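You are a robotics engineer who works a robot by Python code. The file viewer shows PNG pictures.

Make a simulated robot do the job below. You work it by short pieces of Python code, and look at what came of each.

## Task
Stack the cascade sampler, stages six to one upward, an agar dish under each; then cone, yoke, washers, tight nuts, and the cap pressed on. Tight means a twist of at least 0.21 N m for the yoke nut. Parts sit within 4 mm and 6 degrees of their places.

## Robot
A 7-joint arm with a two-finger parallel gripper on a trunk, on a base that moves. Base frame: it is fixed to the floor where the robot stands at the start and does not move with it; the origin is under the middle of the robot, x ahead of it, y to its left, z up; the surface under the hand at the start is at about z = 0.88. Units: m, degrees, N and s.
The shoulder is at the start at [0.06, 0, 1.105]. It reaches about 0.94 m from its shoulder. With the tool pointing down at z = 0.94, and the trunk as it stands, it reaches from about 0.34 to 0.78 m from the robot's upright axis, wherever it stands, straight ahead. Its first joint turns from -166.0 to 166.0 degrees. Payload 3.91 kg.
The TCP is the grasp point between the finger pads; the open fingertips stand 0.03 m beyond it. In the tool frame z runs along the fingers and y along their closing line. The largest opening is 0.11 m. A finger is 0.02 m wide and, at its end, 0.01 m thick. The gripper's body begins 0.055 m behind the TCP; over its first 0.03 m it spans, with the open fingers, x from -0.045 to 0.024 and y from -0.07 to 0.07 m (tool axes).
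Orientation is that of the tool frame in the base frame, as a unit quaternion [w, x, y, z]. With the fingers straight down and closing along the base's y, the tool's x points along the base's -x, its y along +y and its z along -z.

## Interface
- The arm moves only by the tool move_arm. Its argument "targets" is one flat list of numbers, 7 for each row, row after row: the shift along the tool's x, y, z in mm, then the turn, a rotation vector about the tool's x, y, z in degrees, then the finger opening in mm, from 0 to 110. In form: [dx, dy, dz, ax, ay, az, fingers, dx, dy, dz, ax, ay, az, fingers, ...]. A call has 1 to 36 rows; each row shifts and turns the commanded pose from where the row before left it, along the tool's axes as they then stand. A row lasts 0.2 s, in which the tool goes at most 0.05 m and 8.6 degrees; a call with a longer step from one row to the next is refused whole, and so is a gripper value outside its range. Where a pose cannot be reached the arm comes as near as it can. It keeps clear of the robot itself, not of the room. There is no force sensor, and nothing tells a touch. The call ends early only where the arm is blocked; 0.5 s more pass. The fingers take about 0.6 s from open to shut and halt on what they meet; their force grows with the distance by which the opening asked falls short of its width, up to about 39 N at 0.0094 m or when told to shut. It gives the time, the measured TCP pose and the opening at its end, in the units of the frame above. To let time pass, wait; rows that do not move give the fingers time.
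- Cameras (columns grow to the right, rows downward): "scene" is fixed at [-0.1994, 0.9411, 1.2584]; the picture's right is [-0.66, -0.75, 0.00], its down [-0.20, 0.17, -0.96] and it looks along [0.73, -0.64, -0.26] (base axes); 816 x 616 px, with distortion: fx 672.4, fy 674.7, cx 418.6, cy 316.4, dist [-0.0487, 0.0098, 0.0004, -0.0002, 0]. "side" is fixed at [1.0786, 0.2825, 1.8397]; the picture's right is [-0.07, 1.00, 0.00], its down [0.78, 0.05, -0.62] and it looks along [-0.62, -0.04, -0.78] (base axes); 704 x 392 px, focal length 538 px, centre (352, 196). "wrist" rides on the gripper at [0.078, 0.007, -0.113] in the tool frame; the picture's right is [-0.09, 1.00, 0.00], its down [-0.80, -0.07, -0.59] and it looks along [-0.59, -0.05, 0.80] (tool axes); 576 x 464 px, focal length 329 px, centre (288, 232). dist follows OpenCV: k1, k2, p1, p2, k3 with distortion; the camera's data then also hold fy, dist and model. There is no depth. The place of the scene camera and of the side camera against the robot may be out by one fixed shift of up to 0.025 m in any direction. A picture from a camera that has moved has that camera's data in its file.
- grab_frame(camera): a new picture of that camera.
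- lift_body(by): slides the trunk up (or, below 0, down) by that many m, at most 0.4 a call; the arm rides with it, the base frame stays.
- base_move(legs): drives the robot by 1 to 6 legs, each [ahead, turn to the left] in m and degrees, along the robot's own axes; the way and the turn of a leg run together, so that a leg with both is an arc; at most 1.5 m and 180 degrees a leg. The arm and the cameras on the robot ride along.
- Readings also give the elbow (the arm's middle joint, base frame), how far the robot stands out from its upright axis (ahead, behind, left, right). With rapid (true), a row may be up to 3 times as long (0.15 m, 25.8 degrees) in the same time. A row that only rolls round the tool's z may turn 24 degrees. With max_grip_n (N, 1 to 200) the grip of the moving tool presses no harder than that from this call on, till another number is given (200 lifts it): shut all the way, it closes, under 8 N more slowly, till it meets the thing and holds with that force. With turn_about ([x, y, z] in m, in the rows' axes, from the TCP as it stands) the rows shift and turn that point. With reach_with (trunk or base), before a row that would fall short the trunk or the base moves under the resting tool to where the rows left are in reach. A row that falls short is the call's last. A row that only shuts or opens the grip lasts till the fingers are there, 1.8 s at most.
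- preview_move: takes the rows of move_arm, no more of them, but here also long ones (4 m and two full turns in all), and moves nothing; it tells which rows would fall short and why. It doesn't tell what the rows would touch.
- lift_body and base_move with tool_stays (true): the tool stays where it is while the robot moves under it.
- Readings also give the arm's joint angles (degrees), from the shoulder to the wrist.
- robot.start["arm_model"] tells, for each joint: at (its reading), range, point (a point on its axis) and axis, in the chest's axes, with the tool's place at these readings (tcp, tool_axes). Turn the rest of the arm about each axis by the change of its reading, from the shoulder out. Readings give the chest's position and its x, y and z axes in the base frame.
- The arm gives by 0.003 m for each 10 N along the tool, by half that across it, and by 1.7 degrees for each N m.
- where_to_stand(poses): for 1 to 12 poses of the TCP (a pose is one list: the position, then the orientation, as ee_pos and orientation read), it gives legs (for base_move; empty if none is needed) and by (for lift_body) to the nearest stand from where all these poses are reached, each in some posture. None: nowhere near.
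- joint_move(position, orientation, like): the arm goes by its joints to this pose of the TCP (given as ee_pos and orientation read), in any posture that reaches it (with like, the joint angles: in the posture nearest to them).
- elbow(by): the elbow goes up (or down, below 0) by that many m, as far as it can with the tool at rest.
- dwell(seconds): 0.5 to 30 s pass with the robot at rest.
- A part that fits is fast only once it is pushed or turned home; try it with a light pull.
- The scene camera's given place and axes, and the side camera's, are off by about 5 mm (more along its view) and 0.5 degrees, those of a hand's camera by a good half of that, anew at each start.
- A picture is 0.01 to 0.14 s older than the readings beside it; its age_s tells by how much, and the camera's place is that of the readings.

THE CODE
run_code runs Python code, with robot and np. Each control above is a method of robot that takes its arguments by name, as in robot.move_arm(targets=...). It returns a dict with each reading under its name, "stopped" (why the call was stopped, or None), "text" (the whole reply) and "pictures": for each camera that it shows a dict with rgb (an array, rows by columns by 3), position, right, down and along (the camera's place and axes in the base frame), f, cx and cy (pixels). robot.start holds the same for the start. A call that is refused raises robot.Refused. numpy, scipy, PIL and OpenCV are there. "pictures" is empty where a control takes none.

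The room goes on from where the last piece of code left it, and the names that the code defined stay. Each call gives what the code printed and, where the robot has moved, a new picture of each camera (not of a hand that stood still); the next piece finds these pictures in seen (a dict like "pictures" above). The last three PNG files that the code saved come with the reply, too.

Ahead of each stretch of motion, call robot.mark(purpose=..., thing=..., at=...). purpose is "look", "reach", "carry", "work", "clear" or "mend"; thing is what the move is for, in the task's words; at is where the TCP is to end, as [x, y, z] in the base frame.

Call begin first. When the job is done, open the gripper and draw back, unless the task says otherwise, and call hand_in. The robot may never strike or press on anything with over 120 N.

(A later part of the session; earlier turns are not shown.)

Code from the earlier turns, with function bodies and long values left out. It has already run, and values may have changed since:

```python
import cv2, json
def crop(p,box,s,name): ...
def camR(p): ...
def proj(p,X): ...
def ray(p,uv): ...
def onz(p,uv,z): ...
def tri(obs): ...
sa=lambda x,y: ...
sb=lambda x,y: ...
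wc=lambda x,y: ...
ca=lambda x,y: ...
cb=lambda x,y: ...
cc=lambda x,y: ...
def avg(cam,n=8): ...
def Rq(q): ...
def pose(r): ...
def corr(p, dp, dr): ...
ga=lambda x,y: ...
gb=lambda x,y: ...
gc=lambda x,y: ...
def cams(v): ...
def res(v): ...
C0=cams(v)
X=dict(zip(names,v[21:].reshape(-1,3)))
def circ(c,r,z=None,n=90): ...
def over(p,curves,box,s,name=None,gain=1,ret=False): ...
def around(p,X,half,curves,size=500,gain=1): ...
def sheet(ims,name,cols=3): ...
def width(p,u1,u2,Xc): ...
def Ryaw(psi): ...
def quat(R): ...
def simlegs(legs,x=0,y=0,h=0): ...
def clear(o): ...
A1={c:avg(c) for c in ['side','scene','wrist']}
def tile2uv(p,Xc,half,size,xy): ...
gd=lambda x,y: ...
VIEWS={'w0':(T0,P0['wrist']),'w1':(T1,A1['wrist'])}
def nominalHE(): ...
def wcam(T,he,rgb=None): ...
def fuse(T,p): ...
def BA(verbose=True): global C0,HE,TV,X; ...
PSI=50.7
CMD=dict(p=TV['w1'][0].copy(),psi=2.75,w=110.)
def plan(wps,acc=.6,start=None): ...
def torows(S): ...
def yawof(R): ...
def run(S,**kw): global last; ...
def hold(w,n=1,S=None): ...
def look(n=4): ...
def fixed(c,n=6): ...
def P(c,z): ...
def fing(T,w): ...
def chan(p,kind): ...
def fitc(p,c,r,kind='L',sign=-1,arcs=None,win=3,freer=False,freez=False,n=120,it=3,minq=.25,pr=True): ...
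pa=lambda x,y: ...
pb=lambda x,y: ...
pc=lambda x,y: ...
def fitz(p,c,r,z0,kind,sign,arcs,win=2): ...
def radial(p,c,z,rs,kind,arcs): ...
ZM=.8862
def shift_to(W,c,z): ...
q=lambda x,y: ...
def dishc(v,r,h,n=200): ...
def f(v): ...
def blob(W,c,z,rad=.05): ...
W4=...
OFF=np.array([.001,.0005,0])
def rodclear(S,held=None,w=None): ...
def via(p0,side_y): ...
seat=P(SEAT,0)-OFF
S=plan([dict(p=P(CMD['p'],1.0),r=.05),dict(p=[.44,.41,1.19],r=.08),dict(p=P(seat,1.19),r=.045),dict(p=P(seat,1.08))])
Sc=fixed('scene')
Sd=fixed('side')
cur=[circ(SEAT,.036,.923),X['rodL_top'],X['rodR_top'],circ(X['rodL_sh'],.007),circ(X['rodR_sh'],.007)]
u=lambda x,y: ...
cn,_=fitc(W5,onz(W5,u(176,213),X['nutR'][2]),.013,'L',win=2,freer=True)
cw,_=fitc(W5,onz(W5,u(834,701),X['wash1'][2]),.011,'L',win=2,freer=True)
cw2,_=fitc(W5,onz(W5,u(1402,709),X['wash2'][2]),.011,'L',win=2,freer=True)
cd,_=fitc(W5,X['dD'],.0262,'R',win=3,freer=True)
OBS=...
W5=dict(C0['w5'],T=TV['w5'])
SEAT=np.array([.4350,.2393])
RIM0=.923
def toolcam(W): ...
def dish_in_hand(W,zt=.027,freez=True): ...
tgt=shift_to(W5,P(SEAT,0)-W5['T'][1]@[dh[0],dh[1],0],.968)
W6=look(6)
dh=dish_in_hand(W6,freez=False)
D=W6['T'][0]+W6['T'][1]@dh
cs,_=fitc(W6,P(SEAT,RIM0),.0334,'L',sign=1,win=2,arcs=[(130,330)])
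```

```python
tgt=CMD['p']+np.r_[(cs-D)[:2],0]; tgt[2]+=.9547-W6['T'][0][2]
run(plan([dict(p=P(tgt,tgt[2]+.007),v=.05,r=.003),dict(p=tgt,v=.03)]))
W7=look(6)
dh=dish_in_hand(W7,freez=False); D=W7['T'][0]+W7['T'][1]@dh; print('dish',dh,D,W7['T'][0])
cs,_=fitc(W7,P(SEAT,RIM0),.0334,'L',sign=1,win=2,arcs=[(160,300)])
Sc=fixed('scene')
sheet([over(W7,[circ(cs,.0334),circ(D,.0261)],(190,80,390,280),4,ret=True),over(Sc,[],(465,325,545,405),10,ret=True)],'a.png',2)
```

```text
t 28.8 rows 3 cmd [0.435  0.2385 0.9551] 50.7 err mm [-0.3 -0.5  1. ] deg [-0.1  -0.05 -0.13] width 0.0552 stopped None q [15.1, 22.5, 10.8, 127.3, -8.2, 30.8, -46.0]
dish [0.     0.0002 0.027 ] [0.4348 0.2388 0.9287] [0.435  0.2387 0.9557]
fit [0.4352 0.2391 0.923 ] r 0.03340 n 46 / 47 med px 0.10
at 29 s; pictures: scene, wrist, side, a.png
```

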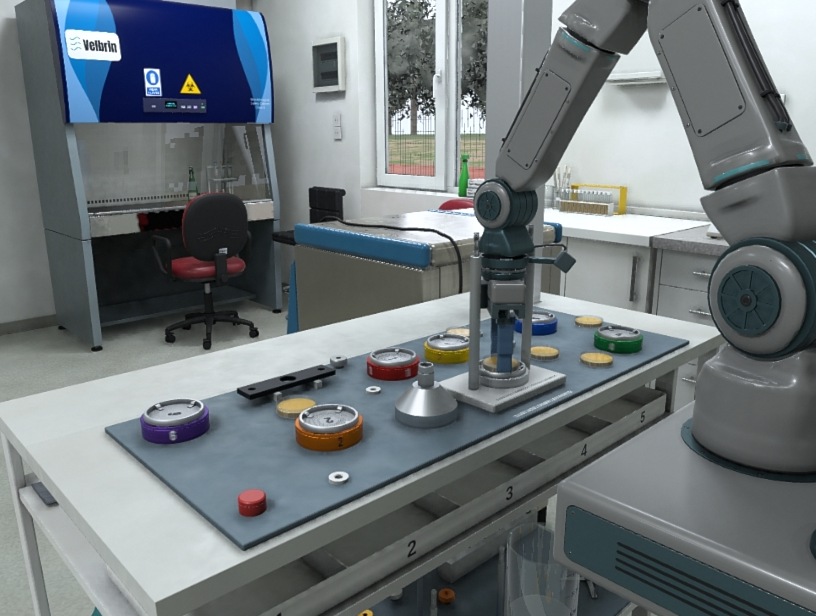

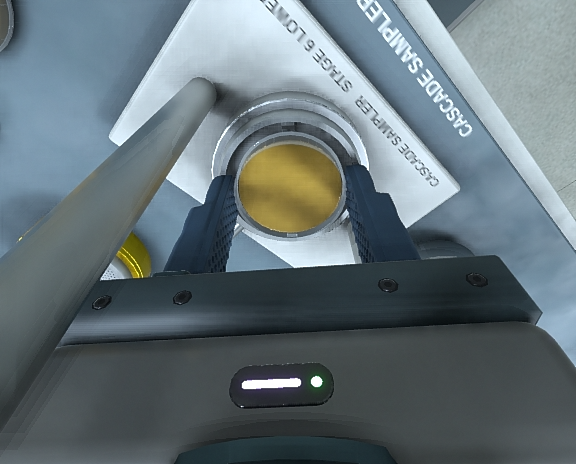

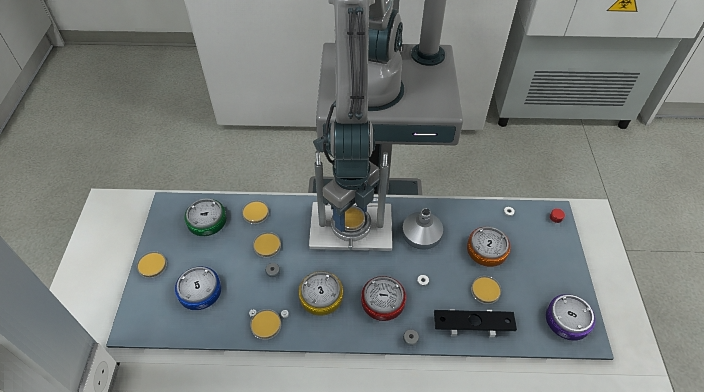

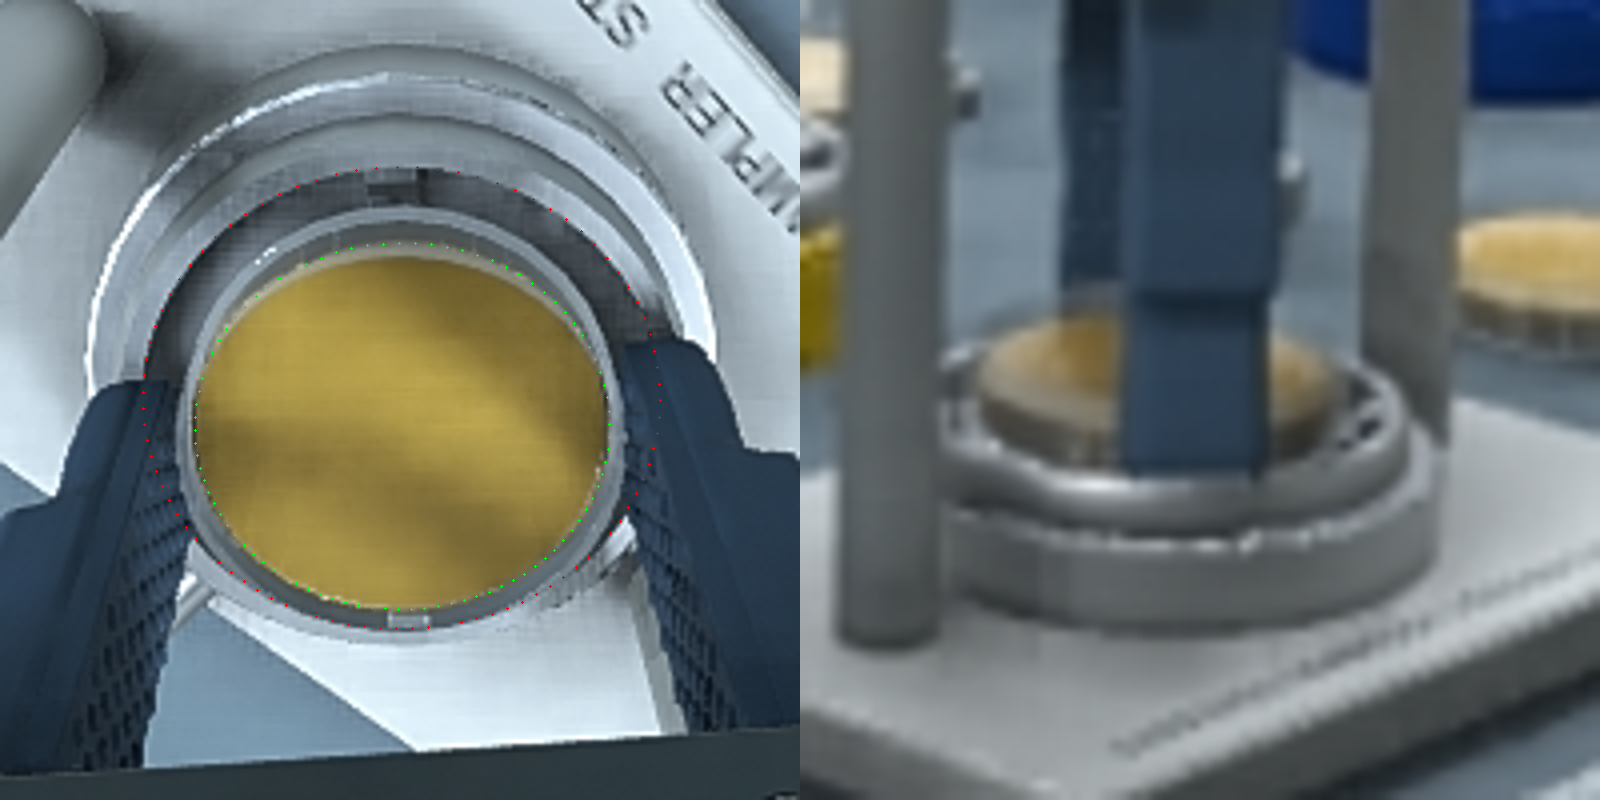

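```python
def L3(p): return [float(round(a,4)) for a in p]
ZT=1.19
def leave_to(c,zh,w,psi=PSI,thing='',ztop=None):
    """from the stack, over the rod tops, to a hover over c"""
    ztop=ztop or ZT-.01; p0=CMD['p']; c=P(c,0)-OFF; d=(c-p0)[:2]; Ld=np.linalg.norm(d); d/=Ld
    k=min(.13 if abs(d[1])>.6 else .10,Ld*.6)
    return plan([dict(p=P(p0,ztop),r=.045),dict(p=P(p0[:2]+d*k,ztop),r=.08,w=(w+CMD['w'])/2),dict(p=P(c,zh+.07),r=.06,psi=psi,w=w),dict(p=P(c,zh))])
def carry_to(zh,psi=PSI,ztop=None,xy=None):
    ztop=ztop or ZT; p0=CMD['p']; s=P(SEAT if xy is None else xy,0); d=(p0-s)[:2]; Ld=np.linalg.norm(d); d/=Ld
    k=min(.16 if abs(d[1])>.6 else .11,Ld*.7)
    return plan([dict(p=P(p0,max(1.0,p0[2]+.07)),r=.05),dict(p=P(s[:2]+d*k,ztop),r=.08,psi=psi),dict(p=P(s,ztop),r=.045),dict(p=P(s,zh+.03),r=.01),dict(p=P(s,zh),v=.12)])
robot.mark(purpose="clear",thing="agar dish",at=L3(CMD['p']))
run(hold(68))
W8=look(4); q=toolcam(W8)
cs,_=fitc(W8,P(SEAT,RIM0),.0334,'L',sign=1,win=2,arcs=[(160,300)])
cd,_=fitc(W8,P(SEAT,.928),.0261,'R',win=3,freez=True); print('dish-seat',cd-cs)
over(W8,[circ(cs,.0334),circ(cd,.0261)],(190,80,390,280),4,'a.png')
S=leave_to(X['s6'],.965,104); print(rodclear(S)); print(robot.preview_move(targets=torows(S))['text'])
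robot.mark(purpose="reach",thing="stage six",at=L3(P(X['s6'],.92)))
run(S)
W9=look(6)
ZRIM=.9158
c6,r6=fitc(W9,P(X['s6'],ZRIM),.0334,'L',sign=1,win=4,freer=True)
c6o,r6=fitc(W9,P(c6,ZRIM),.0362,'L',sign=-1,win=2,freer=True)
over(W9,[circ(c6,.0334),circ(c6o,r6),circ(c6,.042,.908),circ(c6,.042,.888)],(180,70,400,270),5.5,'b.png')
```

```text
t 29.3 rows 1 cmd [0.435  0.2385 0.9551] 50.7 err mm [-0.2 -0.4  0.8] deg [-0.1  -0.05 -0.13] width 0.0678 stopped None q [15.1, 22.5, 10.8, 127.3, -8.2, 30.8, -45.9]
fit [0.4353 0.2391 0.923 ] r 0.03340 n 44 / 47 med px 0.10
fit [0.435  0.2386 0.928 ] r 0.02610 n 115 / 120 med px 0.22
dish-seat [-0.0003 -0.0005  0.005 ]
(np.float64(0.0068), 'wrist', array([ 0.435,  0.238,  0.981, 50.7  , 68.   ]))
every row is in reach
t 33.4 rows 18 cmd [0.6101 0.6614 0.965 ] 50.7 err mm [1.4 1.6 1.4] deg [-0.1  -0.05 -0.03] width 0.1038 stopped None q [-25.8, 62.2, 17.9, 48.9, -16.8, 70.9, -8.0]
fit [0.6116 0.6621 0.9158] r 0.03341 n 93 / 120 med px 0.10
fit [0.6117 0.6622 0.9158] r 0.03626 n 101 / 120 med px 0.11
at 33 s; pictures: scene, wrist, side, a.png, b.png
```

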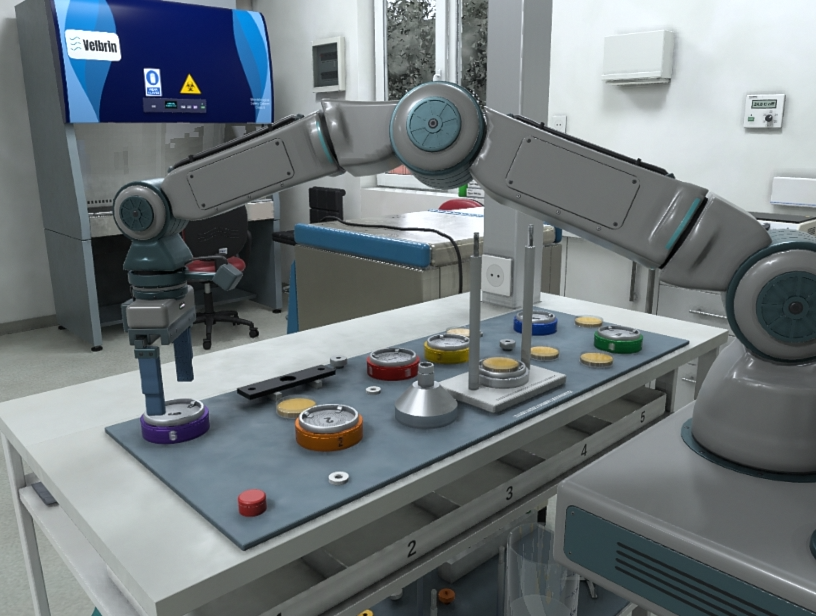

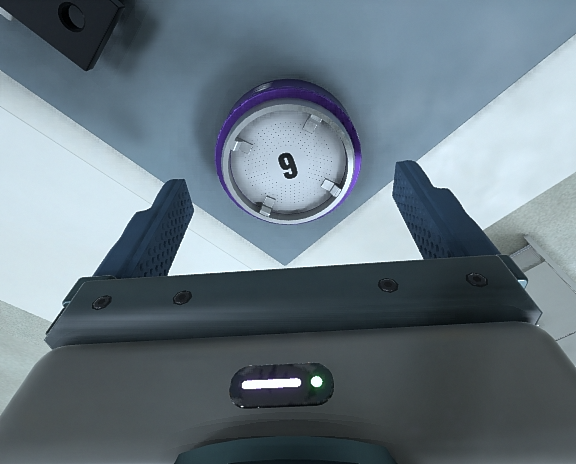

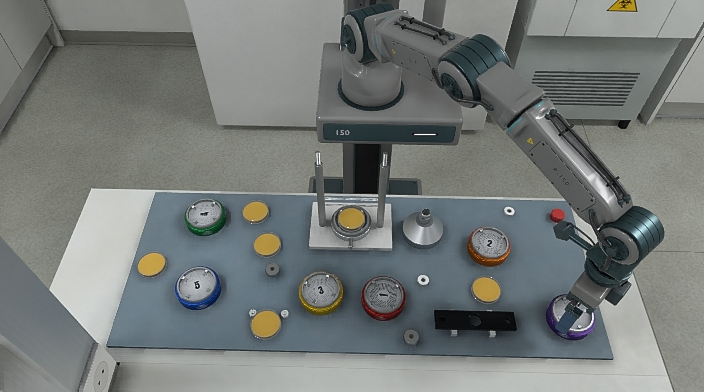

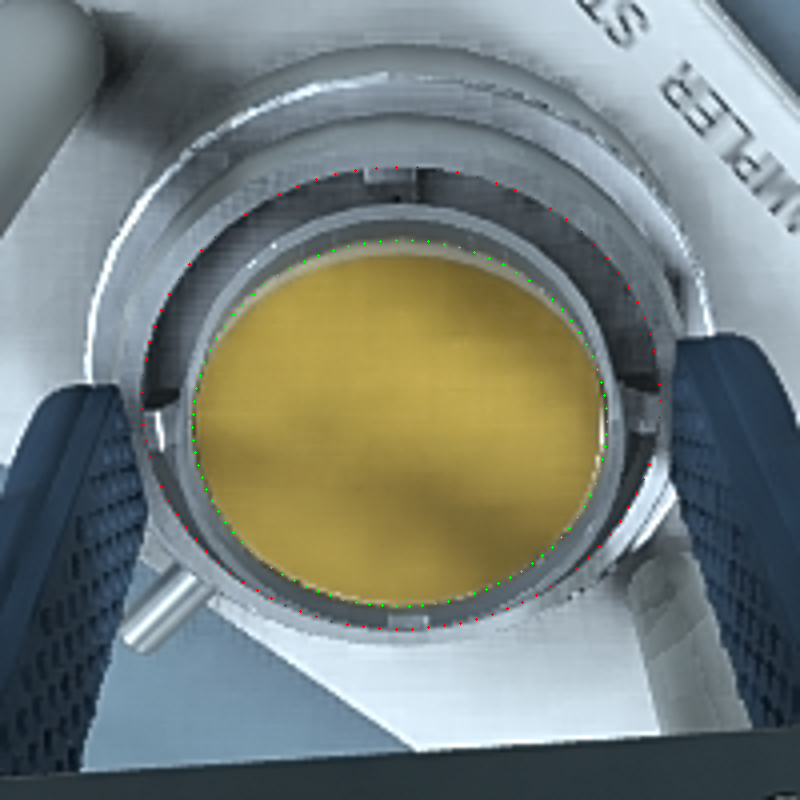

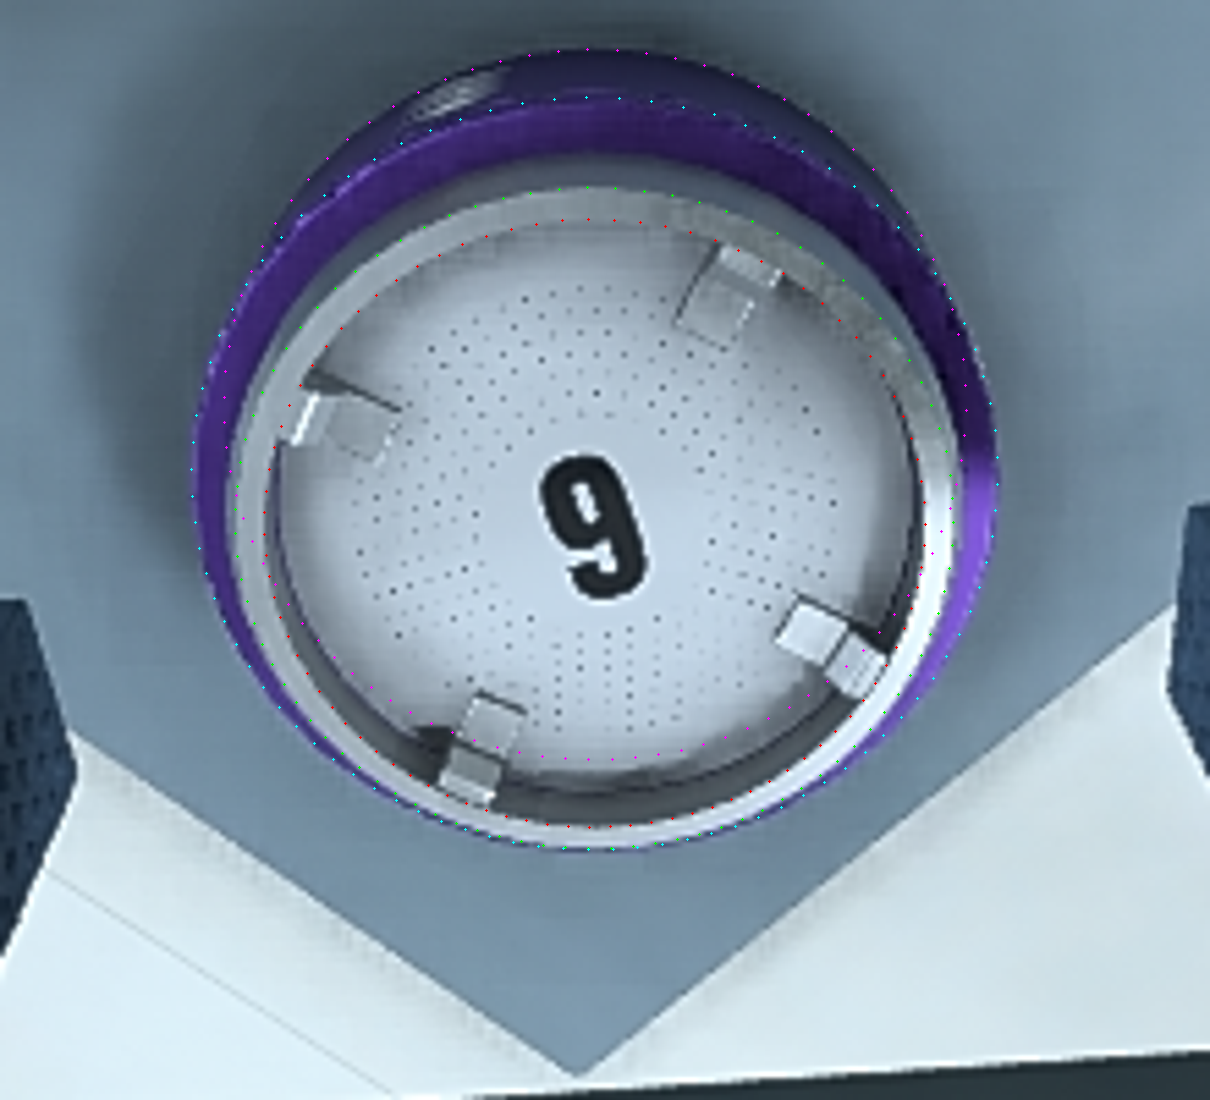

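```python
def rim_fit(W,c,z,arcs=None,freez=True,win=3,pr=False):
    a,_=fitc(W,P(c,z),.0334,'L',sign=1,win=win,arcs=arcs,pr=pr)
    a,_=fitc(W,a,.0334,'L',sign=1,win=1.6,arcs=arcs,freez=freez,pr=pr)
    return a
def stage_in_hand(W,zt=.005):
    q=toolcam(W); a=rim_fit(q,[0,0],-zt,win=4,pr=True)
    return Ryaw(0).T@a
def descend(W,c,z,v=.12):
    tgt=shift_to(W,c,z); h=CMD['p'][2]-tgt[2]
    run(plan([dict(p=P(tgt,tgt[2]+h*.6),r=.008,v=v),dict(p=tgt,v=v*.7)]))
descend(W9,c6,.9205)
run(hold(0),max_grip_n=30)
W=look(4); sh=stage_in_hand(W); print('rim centre in tool',sh,W['T'][0])
over(W,[circ(W['T'][0]+W['T'][1]@sh,.0334)],(170,110,410,300),4,'a.png')
```

```text
t 34.7 rows 4 cmd [0.6107 0.6605 0.9206] 50.7 err mm [ 1.1  0.3 -1.2] deg [-0.05 -0.15 -0.03] width 0.1038 stopped None q [-25.7, 65.1, 17.3, 50.4, -17.1, 66.5, -7.9]
t 35.8 rows 1 cmd [0.6107 0.6605 0.9206] 50.7 err mm [ 0.9  0.7 -1. ] deg [-0.05  0.1   0.07] width 0.0824 stopped None q [-25.7, 65.3, 17.4, 50.2, -17.1, 66.6, -7.9]
fit [ 0.0008 -0.0002 -0.005 ] r 0.03340 n 77 / 120 med px 0.29
fit [ 0.0001 -0.0001 -0.0043] r 0.03340 n 77 / 120 med px 0.10
rim centre in tool [-0.0001 -0.0001  0.0043] [0.6116 0.6616 0.9193]
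at 36 s; pictures: scene, wrist, side, a.png
```

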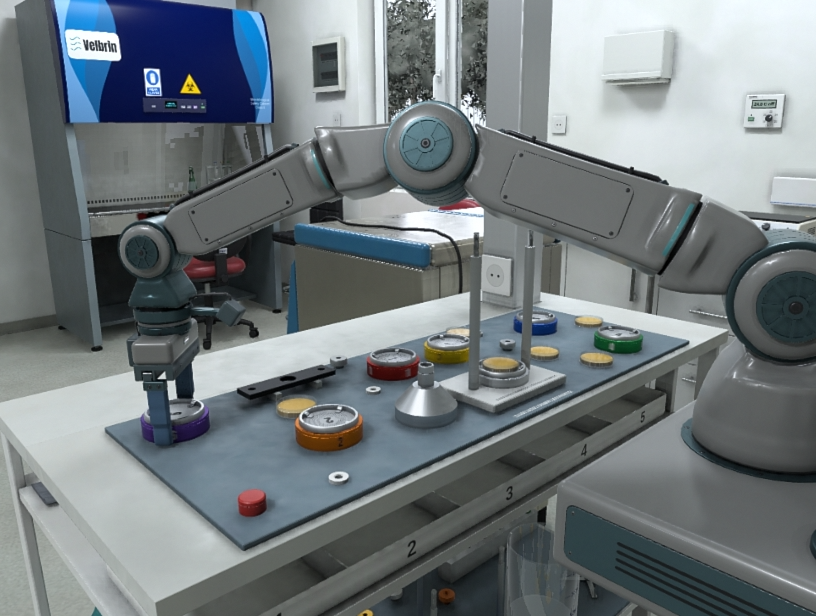

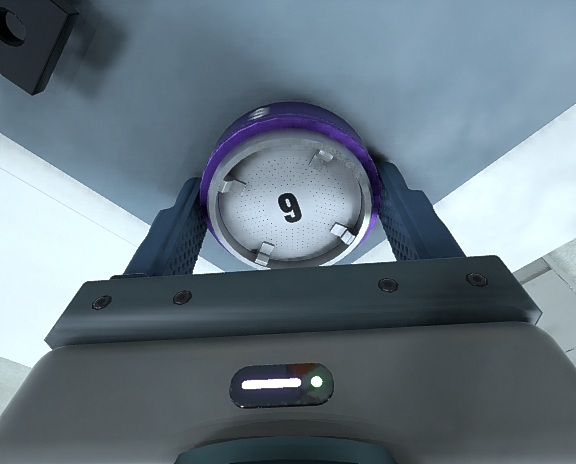

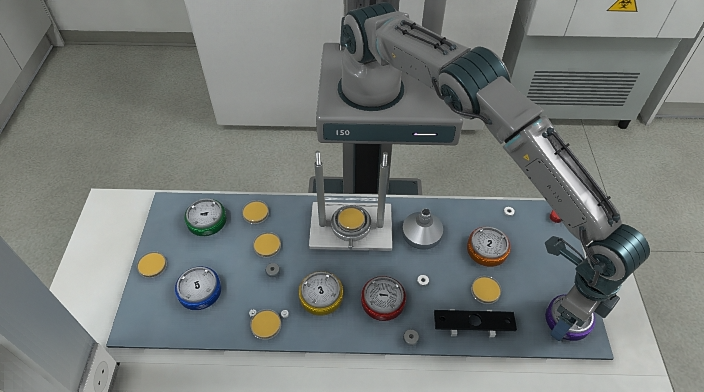

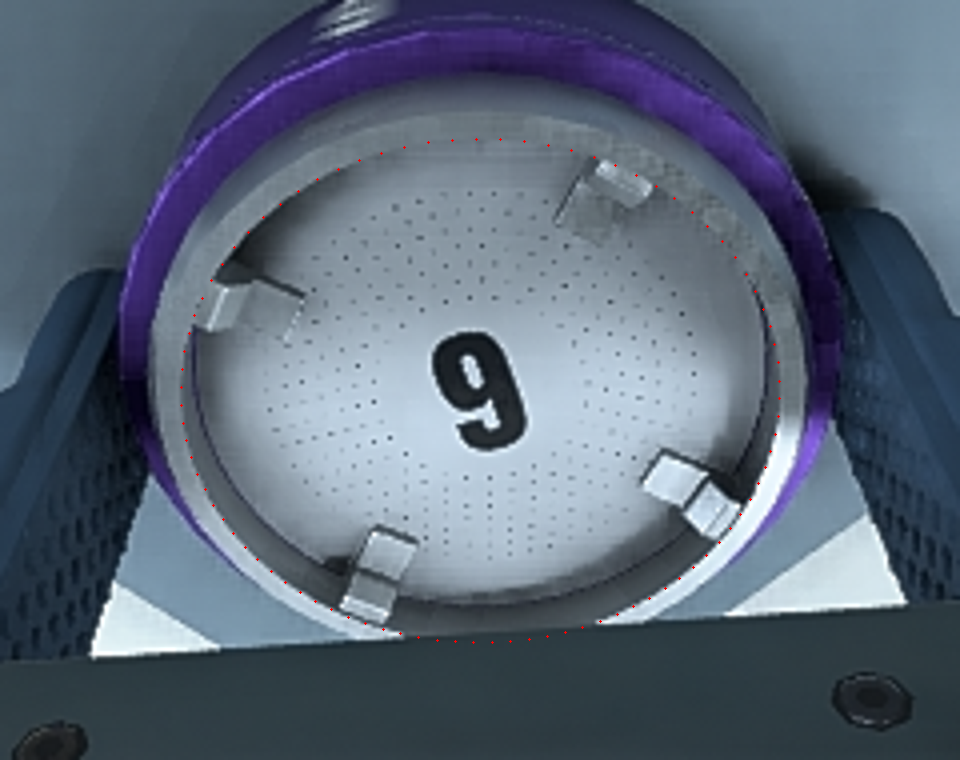

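```python
SC=np.array([.4352,.2388])   # commanded xy that centred the first dish
S=carry_to(.975,xy=SC); print(rodclear(S,(.042,.004,.034),.083))
robot.mark(purpose="carry",thing="stage six",at=L3(P(SEAT,.949)))
run(S)
W=look(6); sh=stage_in_hand(W); D=W['T'][0]+W['T'][1]@sh; print(sh,D,W['T'][0])
for Wx in (W6,W8,W):
    a,ra=fitc(Wx,P(SEAT,.9015),.042,'L',sign=1,win=2,arcs=[(180,280)])
over(W,[circ(D,.0334),circ(SEAT,.042,.9015),circ(SEAT,.0415,.915),circ(SEAT,.0363,.923)],(180,60,400,280),5,'a.png')
```

```text
(np.float64(0.0063), 'held', array([ 0.439,  0.247,  1.161, 50.7  ,  0.   ]))
t 40.1 rows 19 cmd [0.4352 0.2388 0.975 ] 50.7 err mm [-0.2  1.3 -0.7] deg [0.   0.   0.07] width 0.0824 stopped None q [15.8, 20.2, 11.5, 126.7, -7.1, 33.8, -47.1]
fit [ 0.0004 -0.0001 -0.005 ] r 0.03340 n 87 / 120 med px 0.50
fit [ 0.     -0.0001 -0.0042] r 0.03340 n 86 / 120 med px 0.10
[-0.     -0.0001  0.0042] [0.4354 0.2398 0.9697] [0.4354 0.2398 0.9739]
fit [0.4345 0.2393 0.9015] r 0.04200 n 27 / 34 med px 0.10
fit [0.4355 0.2392 0.9015] r 0.04200 n 26 / 34 med px 0.11
fit [0.4345 0.2392 0.9015] r 0.04200 n 28 / 34 med px 0.11
at 40 s; pictures: scene, wrist, side, a.png
```

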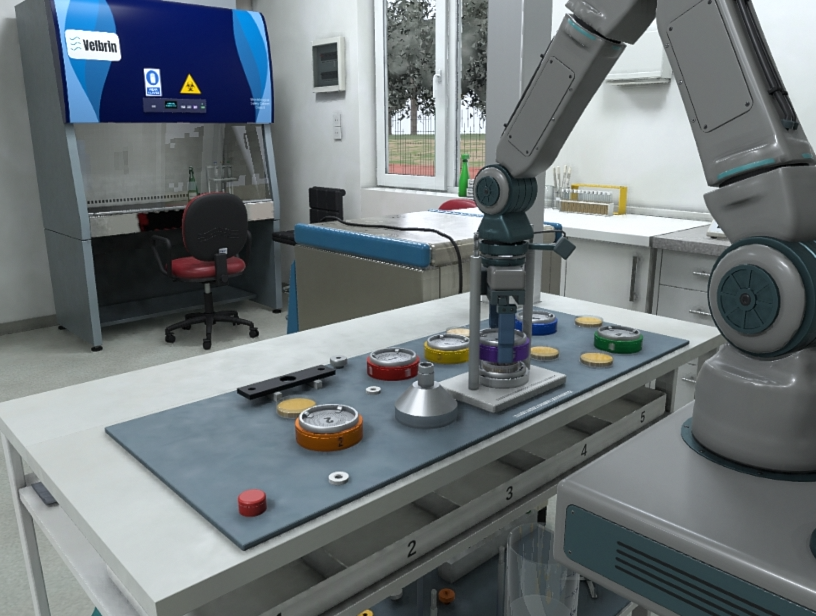

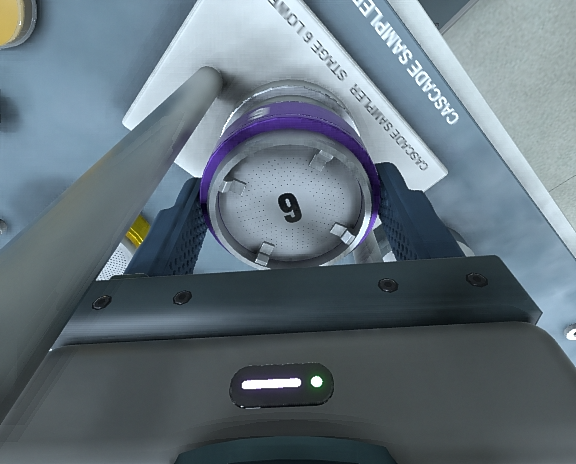

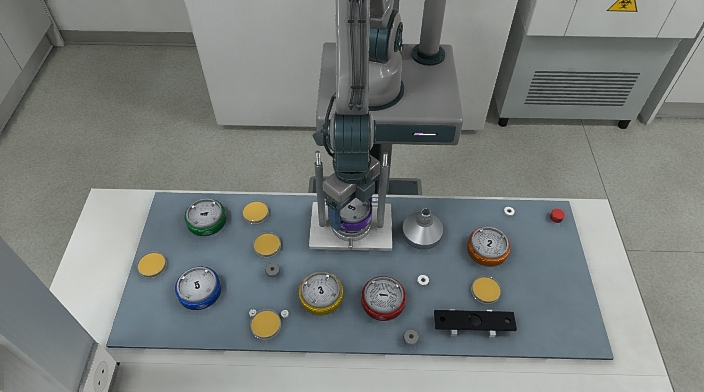

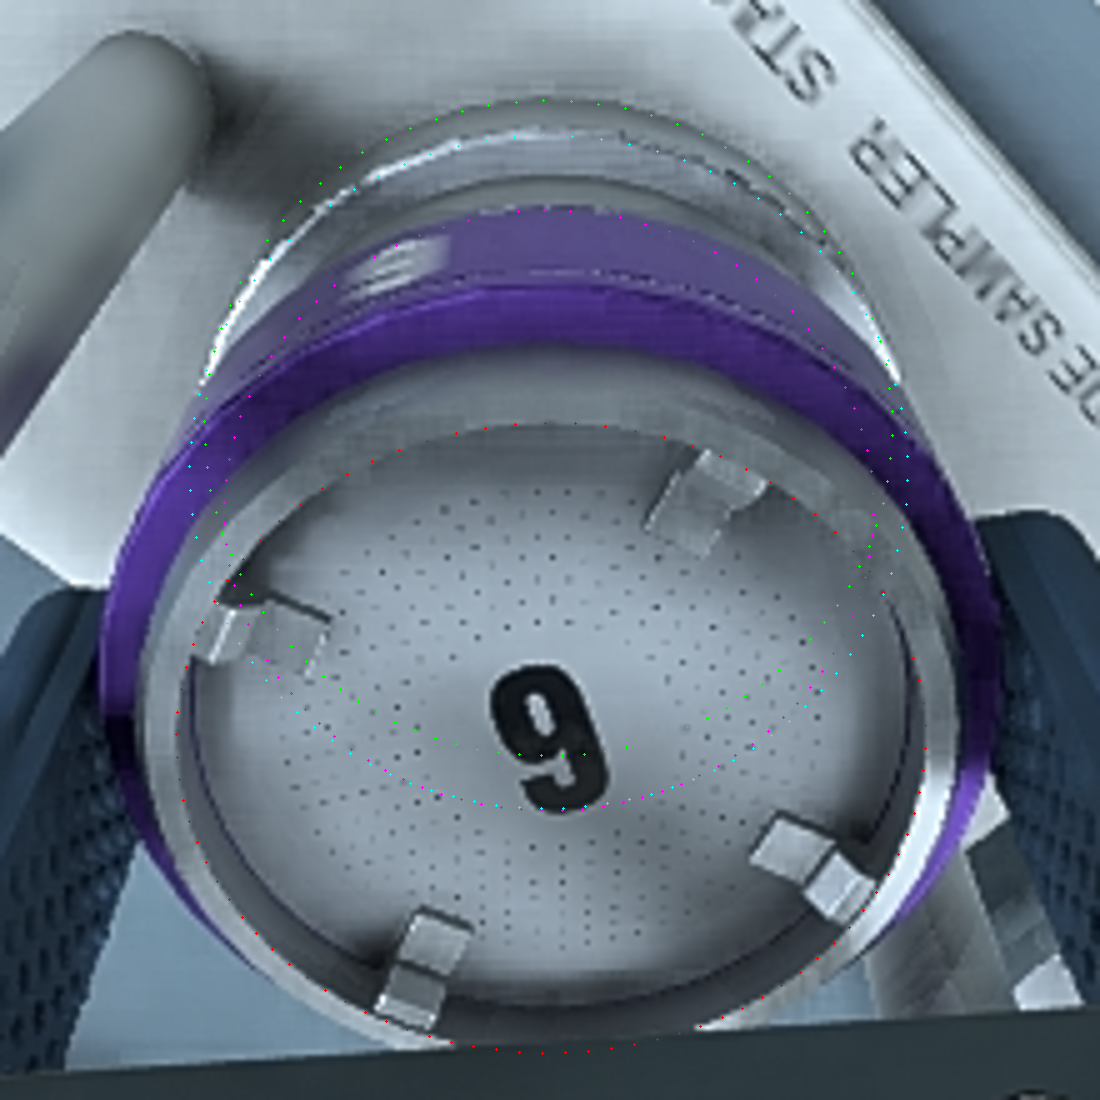

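```python
tgt=np.array([.4347,.2384,.9490])
run(plan([dict(p=P(tgt,.962),v=.06,r=.004),dict(p=tgt,v=.03)]))
W=look(6); sh=stage_in_hand(W); D=W['T'][0]+W['T'][1]@sh; print(sh,D,W['T'][0])
a,ra=fitc(W,P(SEAT,.9015),.042,'L',sign=1,win=2,arcs=[(190,270)])
Sc=fixed('scene')
sheet([over(W,[circ(D,.0334),circ(a,.042)],(180,70,400,290),3.6,ret=True),over(Sc,[circ(SEAT,.042,.9155),circ(SEAT,.0363,.945)],(465,325,545,405),10,ret=True)],'a.png',2)
```

```text
t 41.1 rows 4 cmd [0.4347 0.2384 0.949 ] 50.7 err mm [0.9 0.6 1.9] deg [-0.05  0.1   0.07] width 0.0824 stopped None q [15.0, 23.4, 10.6, 127.4, -8.3, 30.0, -46.0]
fit [ 0.0008 -0.0002 -0.005 ] r 0.03340 n 79 / 120 med px 0.37
fit [ 0.     -0.0001 -0.0042] r 0.03340 n 80 / 120 med px 0.10
[-0.     -0.0001  0.0042] [0.4355 0.2389 0.9456] [0.4354 0.2389 0.9498]
fit [0.4357 0.2388 0.9015] r 0.04200 n 21 / 27 med px 0.10
at 41 s; pictures: scene, wrist, side, a.png
```

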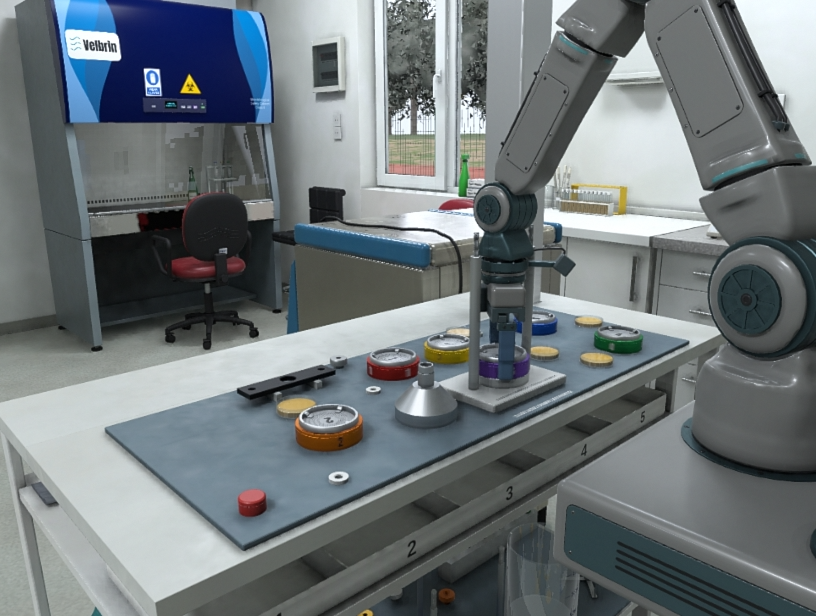

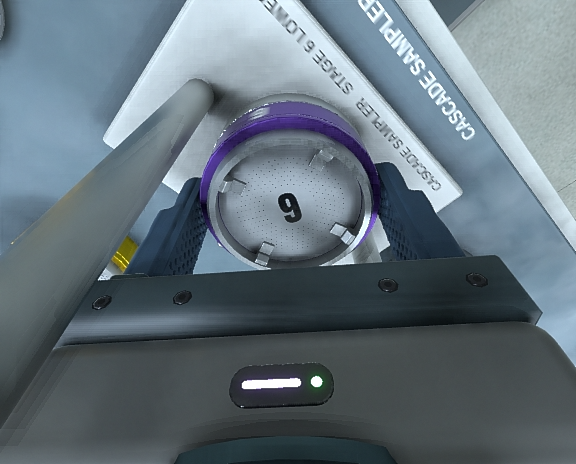

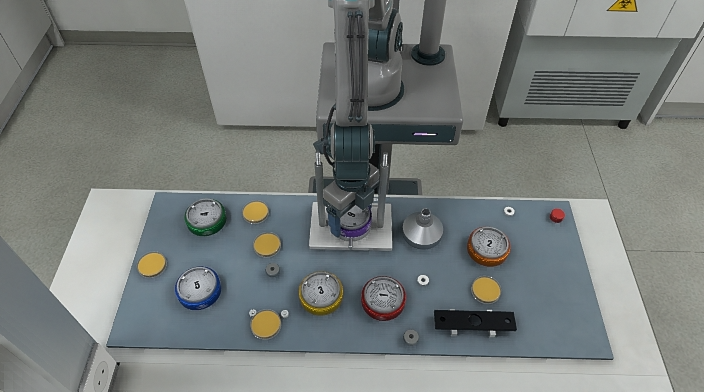

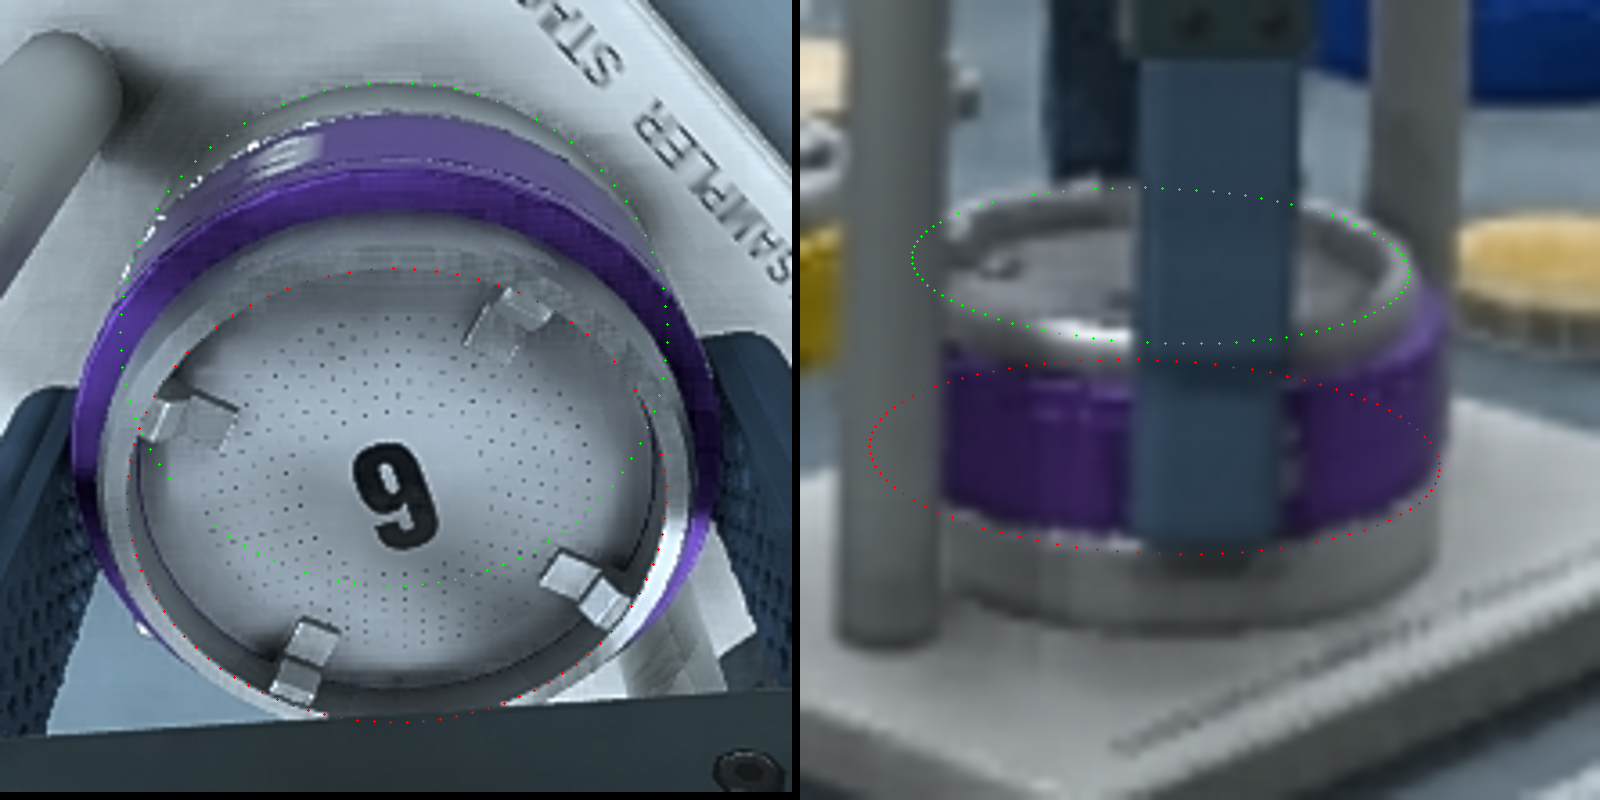

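```python
ZT=1.195
OFF=np.array([.0005,.0005,0])
def leave_to(c,z,w,psi=PSI,ztop=None,zv=.075):
    ztop=ztop or ZT-.015; p0=CMD['p']; c=P(c,0)-OFF; d=(c-p0)[:2]; Ld=np.linalg.norm(d); d/=Ld
    k=min(.13 if abs(d[1])>.6 else .10,Ld*.6)
    return plan([dict(p=P(p0,ztop),r=.035),dict(p=P(p0[:2]+d*k,ztop),r=.07,w=(w+CMD['w'])/2),dict(p=P(c,z+zv+.03),r=.055,psi=psi,w=w),dict(p=P(c,z+.02),r=.005),dict(p=P(c,z),v=.09)])
def carry_to(zh,psi=PSI,ztop=None,xy=None):
    ztop=ztop or ZT; p0=CMD['p']; s=P(SEAT if xy is None else xy,0); d=(p0-s)[:2]; Ld=np.linalg.norm(d); d/=Ld
    k=min(.16 if abs(d[1])>.6 else .11,Ld*.7)
    return plan([dict(p=P(p0,max(1.0,p0[2]+.07)),r=.05),dict(p=P(s[:2]+d*k,ztop),r=.07,psi=psi),dict(p=P(s,ztop),r=.035),dict(p=P(s,zh+.03),r=.01),dict(p=P(s,zh),v=.12)])
RIMS=[RIM0]
def release_stage(name):
    robot.mark(purpose="clear",thing=name,at=L3(CMD['p']))
    run(hold(96))
    W=look(4); sh=stage_in_hand(W); D=W['T'][0]+W['T'][1]@sh; print('after release',sh,D)
    return W
def stack_check(n):
    Sc=fixed('scene'); Sd=fixed('side'); z=RIM0+.022*n
    a=rim_fit(Sd,SEAT,z,freez=False,win=1.5,pr=False)
    best=None
    b,_=fitc(Sc,P(SEAT,z),.0334,'L',sign=1,win=1.5,arcs=[(280,20)],pr=False)
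    # slide along the sight line to the seat's axis
    d=b-Sc['position']; t=((SEAT-Sc['position'][:2])@d[:2])/(d[:2]@d[:2]); b=Sc['position']+t*d
    print('rim by scene',b)
    return [around(Sc,P(SEAT,z-.02),.07,[circ(SEAT,.0363,z)],size=700),around(Sd,P(SEAT,z-.01),.07,[circ(SEAT,.0363,z)],size=700)]
def reach_dish(k,psi=PSI):
    S=leave_to(X[k],ZM+.0368,74,psi); print('clear',rodclear(S)); pv=robot.preview_move(targets=torows(S))['text']; assert 'every row' in pv,pv
    robot.mark(purpose="reach",thing="agar dish",at=L3(P(X[k],ZM+.0368)))
    run(S); W=look(4); dh=dish_in_hand(W); print('dish in tool',dh,dish_in_hand(W,freez=False))
    return W,dh
W=release_stage("stage six")
W,dh=reach_dish('dB')
ims=stack_check(1)
sheet(ims+[over(W,[circ(W['T'][0]+W['T'][1]@dh,.0261)],(190,100,390,300),3.5,ret=True)],'a.png',3)
```

```text
t 41.8 rows 1 cmd [0.4347 0.2384 0.949 ] 50.7 err mm [ 0.4  2.6 -0.9] deg [-0.05  0.1   0.07] width 0.097 stopped None q [14.9, 23.5, 10.6, 127.5, -8.4, 29.8, -45.9]
fit [ 0.0012 -0.0008 -0.005 ] r 0.03340 n 58 / 120 med px 0.38
fit [-0.0001 -0.     -0.0028] r 0.03340 n 85 / 120 med px 0.10
after release [ 0.0001 -0.      0.0028] [0.4343 0.2402 0.9454]
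clear (np.float64(-0.0026), 'finger', array([ 0.467,  0.138,  1.155, 50.7  , 84.587]))
t 45.4 rows 15 cmd [0.4898 0.069  0.923 ] 50.7 err mm [ 1.1  0.5 -0.9] deg [ 0.01  0.26 -0.03] width 0.0746 stopped None q [30.3, 35.5, 5.5, 109.6, -5.6, 35.3, -69.2]
dish in tool [-0.     -0.0002  0.0268] [-0.0001 -0.0003  0.027 ]
rim by scene [0.4359 0.2401 0.9444]
at 45 s; pictures: scene, wrist, side
```

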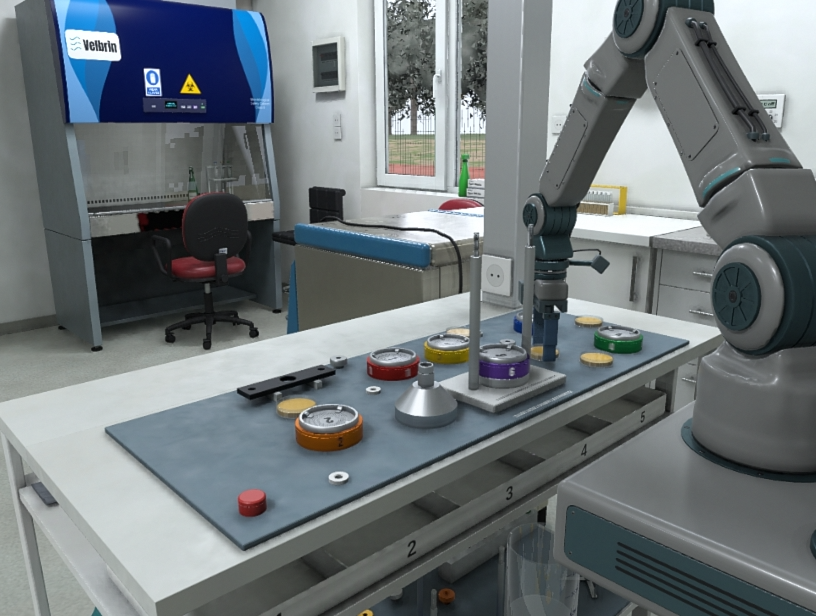

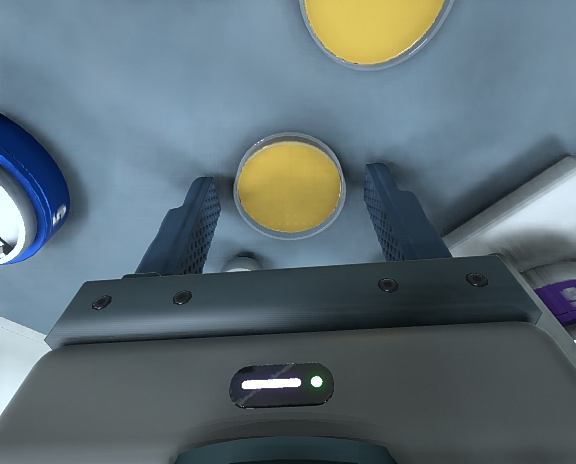

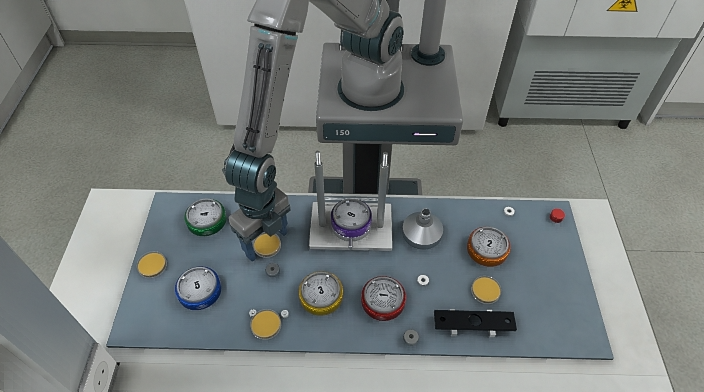

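```python
Sc=fixed('scene'); Sd=fixed('side')
def shift_between(A,B,box):
    a=A['rgb'][box[1]:box[3],box[0]:box[2]].mean(2).astype(np.float32); b=B['rgb'][box[1]:box[3],box[0]:box[2]].mean(2).astype(np.float32)
    M=np.eye(2,3,dtype=np.float32); cc,M=cv2.findTransformECC(a,b,M,cv2.MOTION_TRANSLATION); return M[:,2].round(2),round(cc,3)
print(shift_between(C0['side'],Sd,(305,235,396,256)),shift_between(C0['side'],Sd,(376,148,396,185)),shift_between(C0['side'],Sd,(310,148,328,185)),shift_between(C0['scene'],Sc,(460,392,570,418)))
def truegap(S):
    pass
ims=stack_check(1)
sheet(ims,'s1.png',2)
for name,Wx in [('W',W)]:
    over(Wx,[circ(Wx['T'][0]+Wx['T'][1]@dh,.0261)],(190,100,390,300),3.5,'s2.png')
```

```text
(array([0.34, 0.59], dtype=float32), 0.916) (array([-0.08, -0.61], dtype=float32), 0.395) (array([1.3 , 0.14], dtype=float32), 0.501) (array([-0.5,  0.4], dtype=float32), 0.963)
rim by scene [0.4358 0.24   0.9444]
at 45 s; pictures: s1.png, s2.png
```

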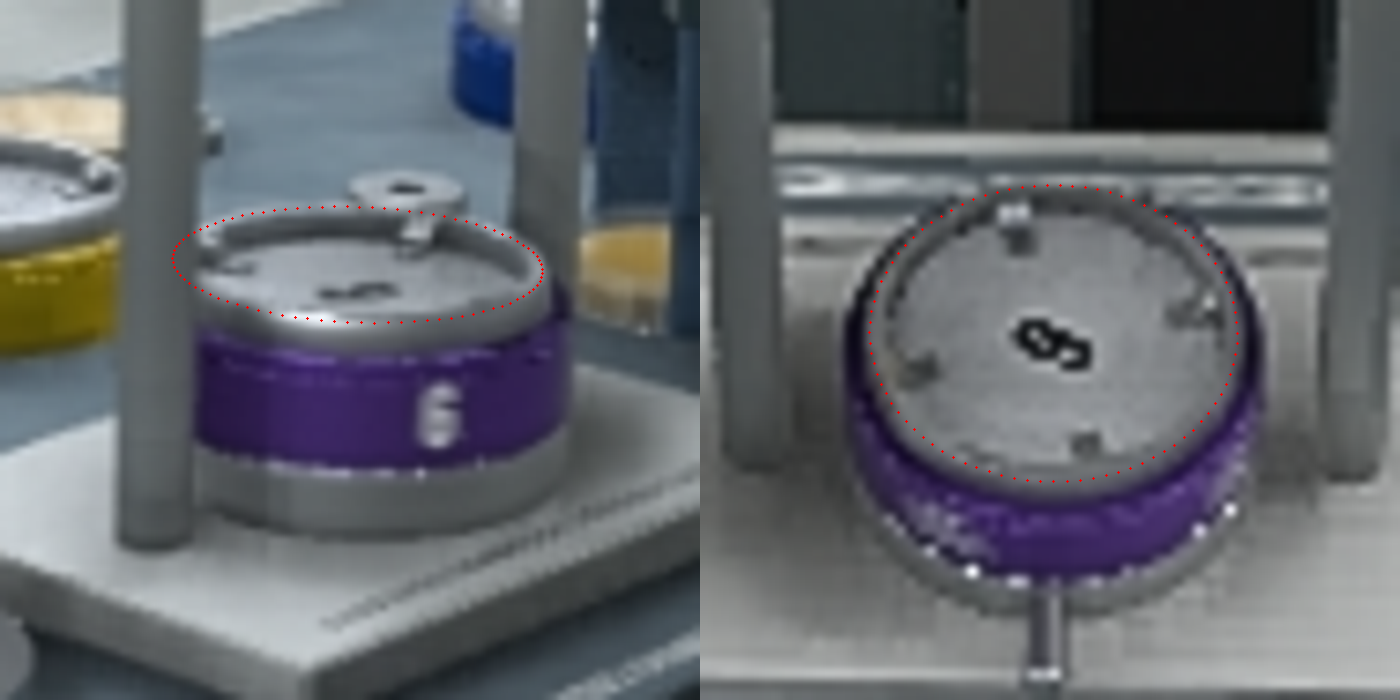

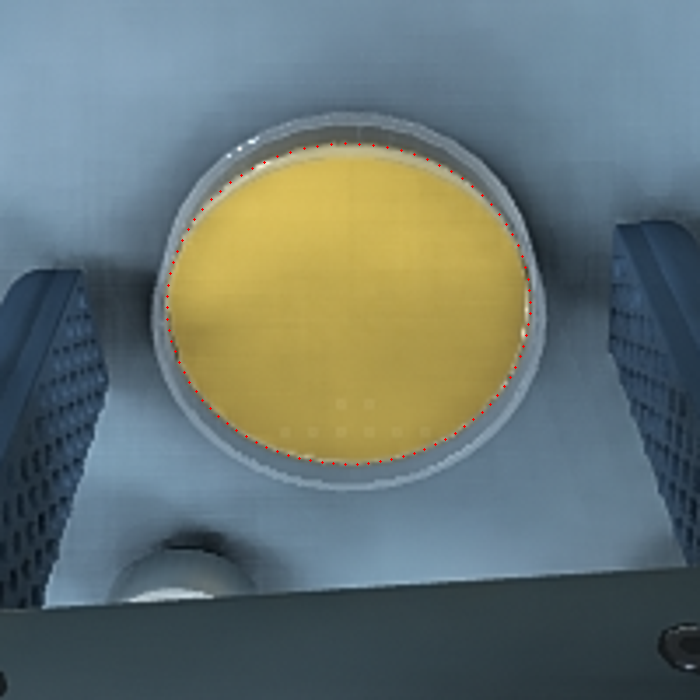

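```python
for b in [(303,238,322,256),(380,240,399,257)]: print('side',shift_between(A1['side'],Sd,b))
for b in [(482,398,504,416),(555,372,572,390)]: print('scene',shift_between(A1['scene'],Sc,b))
print('rods',shift_between(A1['scene'],Sc,(468,228,483,262)))
def leave_to(c,z,w,psi=PSI,zv=.075):
    p0=CMD['p']; c=P(c,0)-OFF; d=(c-p0)[:2]; Ld=np.linalg.norm(d); d/=Ld
    for ztop,kk,zz in [(1.18,.13,0),(1.19,.14,.02),(1.195,.15,.05),(1.2,.16,.09),(1.21,.17,.13)]:
        k=min(kk if abs(d[1])>.6 else kk-.03,Ld*.85)
        S=plan([dict(p=P(p0,max(ztop,p0[2]+.03)),r=.035),dict(p=P(p0[:2]+d*k,max(ztop,p0[2]+.03)),r=.06,w=(w+CMD['w'])/2),dict(p=P(c,z+zv+.03+zz),r=.055,psi=psi,w=w),dict(p=P(c,z+.02),r=.005),dict(p=P(c,z),v=.09)])
        cl=rodclear(S,skipwrist=True)
        if cl[0]>.008: print('clear',cl[:2],ztop); return S
    raise RuntimeError(str(cl))
def carry_to(zh,held,w,psi=PSI,xy=None):
    p0=CMD['p']; s=P(SEAT if xy is None else xy,0); d=(p0-s)[:2]; Ld=np.linalg.norm(d); d/=Ld
    for ztop,kk,zz in [(1.19,.15,0),(1.2,.16,.03),(1.205,.17,.07),(1.215,.18,.12)]:
        k=min(kk if abs(d[1])>.6 else kk-.04,Ld*.85)
        S=plan([dict(p=P(p0,max(1.0,p0[2]+.07)+zz),r=.05),dict(p=P(s[:2]+d*k,ztop),r=.06,psi=psi),dict(p=P(s,ztop),r=.035),dict(p=P(s,zh+.03),r=.01),dict(p=P(s,zh),v=.12)])
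        cl=rodclear(S,held,w,skipwrist=True)
        if cl[0]>.008: print('clear',cl[:2],ztop); return S
    raise RuntimeError(str(cl))
def rodclear(S,held=None,w=None,skipwrist=False):
    S=np.vstack([np.r_[CMD['p'],CMD['psi'],CMD['w']],S]); t=np.arange(len(S)); tt=np.arange(0,len(S)+1.5,.1)
    D=np.stack([np.interp(tt,t,S[:,j]) for j in range(5)],1)
    from scipy.ndimage import uniform_filter1d
    D=np.vstack([D[::2],uniform_filter1d(D,15,axis=0,mode='nearest')[::2]])
    zz=np.arange(.9,1.1245,.004); R=np.array([[*X[k][:2],z,.007 if z<1.095 else .004] for k in ('rodL_top','rodR_top') for z in zz]); best=(9,)
    def box(q,lo,hi): return np.linalg.norm(np.maximum(np.maximum(np.array(lo)-q,q-np.array(hi)),0),axis=1)
    for s in D:
        if np.linalg.norm(s[:2]-SEAT)>.25: continue
        q=(R[:,:3]-s[:3]-OFF)@Ryaw(s[3]); h=(w or max(s[4]/1000,0))/2; a=np.c_[q[:,0],np.abs(q[:,1]),q[:,2]]
        def cyl(r,z0,z1): return np.hypot(np.maximum(np.hypot(q[:,0],q[:,1])-r,0),np.maximum(np.maximum(z0-q[:,2],q[:,2]-z1),0))
        parts={'finger':box(a,[-.0125,h,-.055],[.0125,h+.016,.03]),'body':box(a,[-.024,0,-.11],[.024,max(.06,h+.016),-.055]),'front':box(a,[-.046,0,-.115],[-.024,.02,-.065]),
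        'wrist':cyl(.042,-.25,-.11),'cam':box(q,[.03,-.012,-.16],[.11,.026,-.105])}
        if held: parts['held']=cyl(*held)
        for k,d in parts.items():
            m=(d-R[:,3]).min()
            if m<best[0]: best=(round(float(m),4),k,s.round(3))
    return best
```

```text
side (array([0.34, 0.58], dtype=float32), 0.933)
side (array([0.08, 0.09], dtype=float32), 0.999)
scene (array([-0.16,  0.18], dtype=float32), 0.996)
scene (array([-0.1 ,  0.34], dtype=float32), 0.981)
rods (array([ 0.06, -0.01], dtype=float32), 1.0)
at 45 s; pictures: none, as the robot has not moved
```

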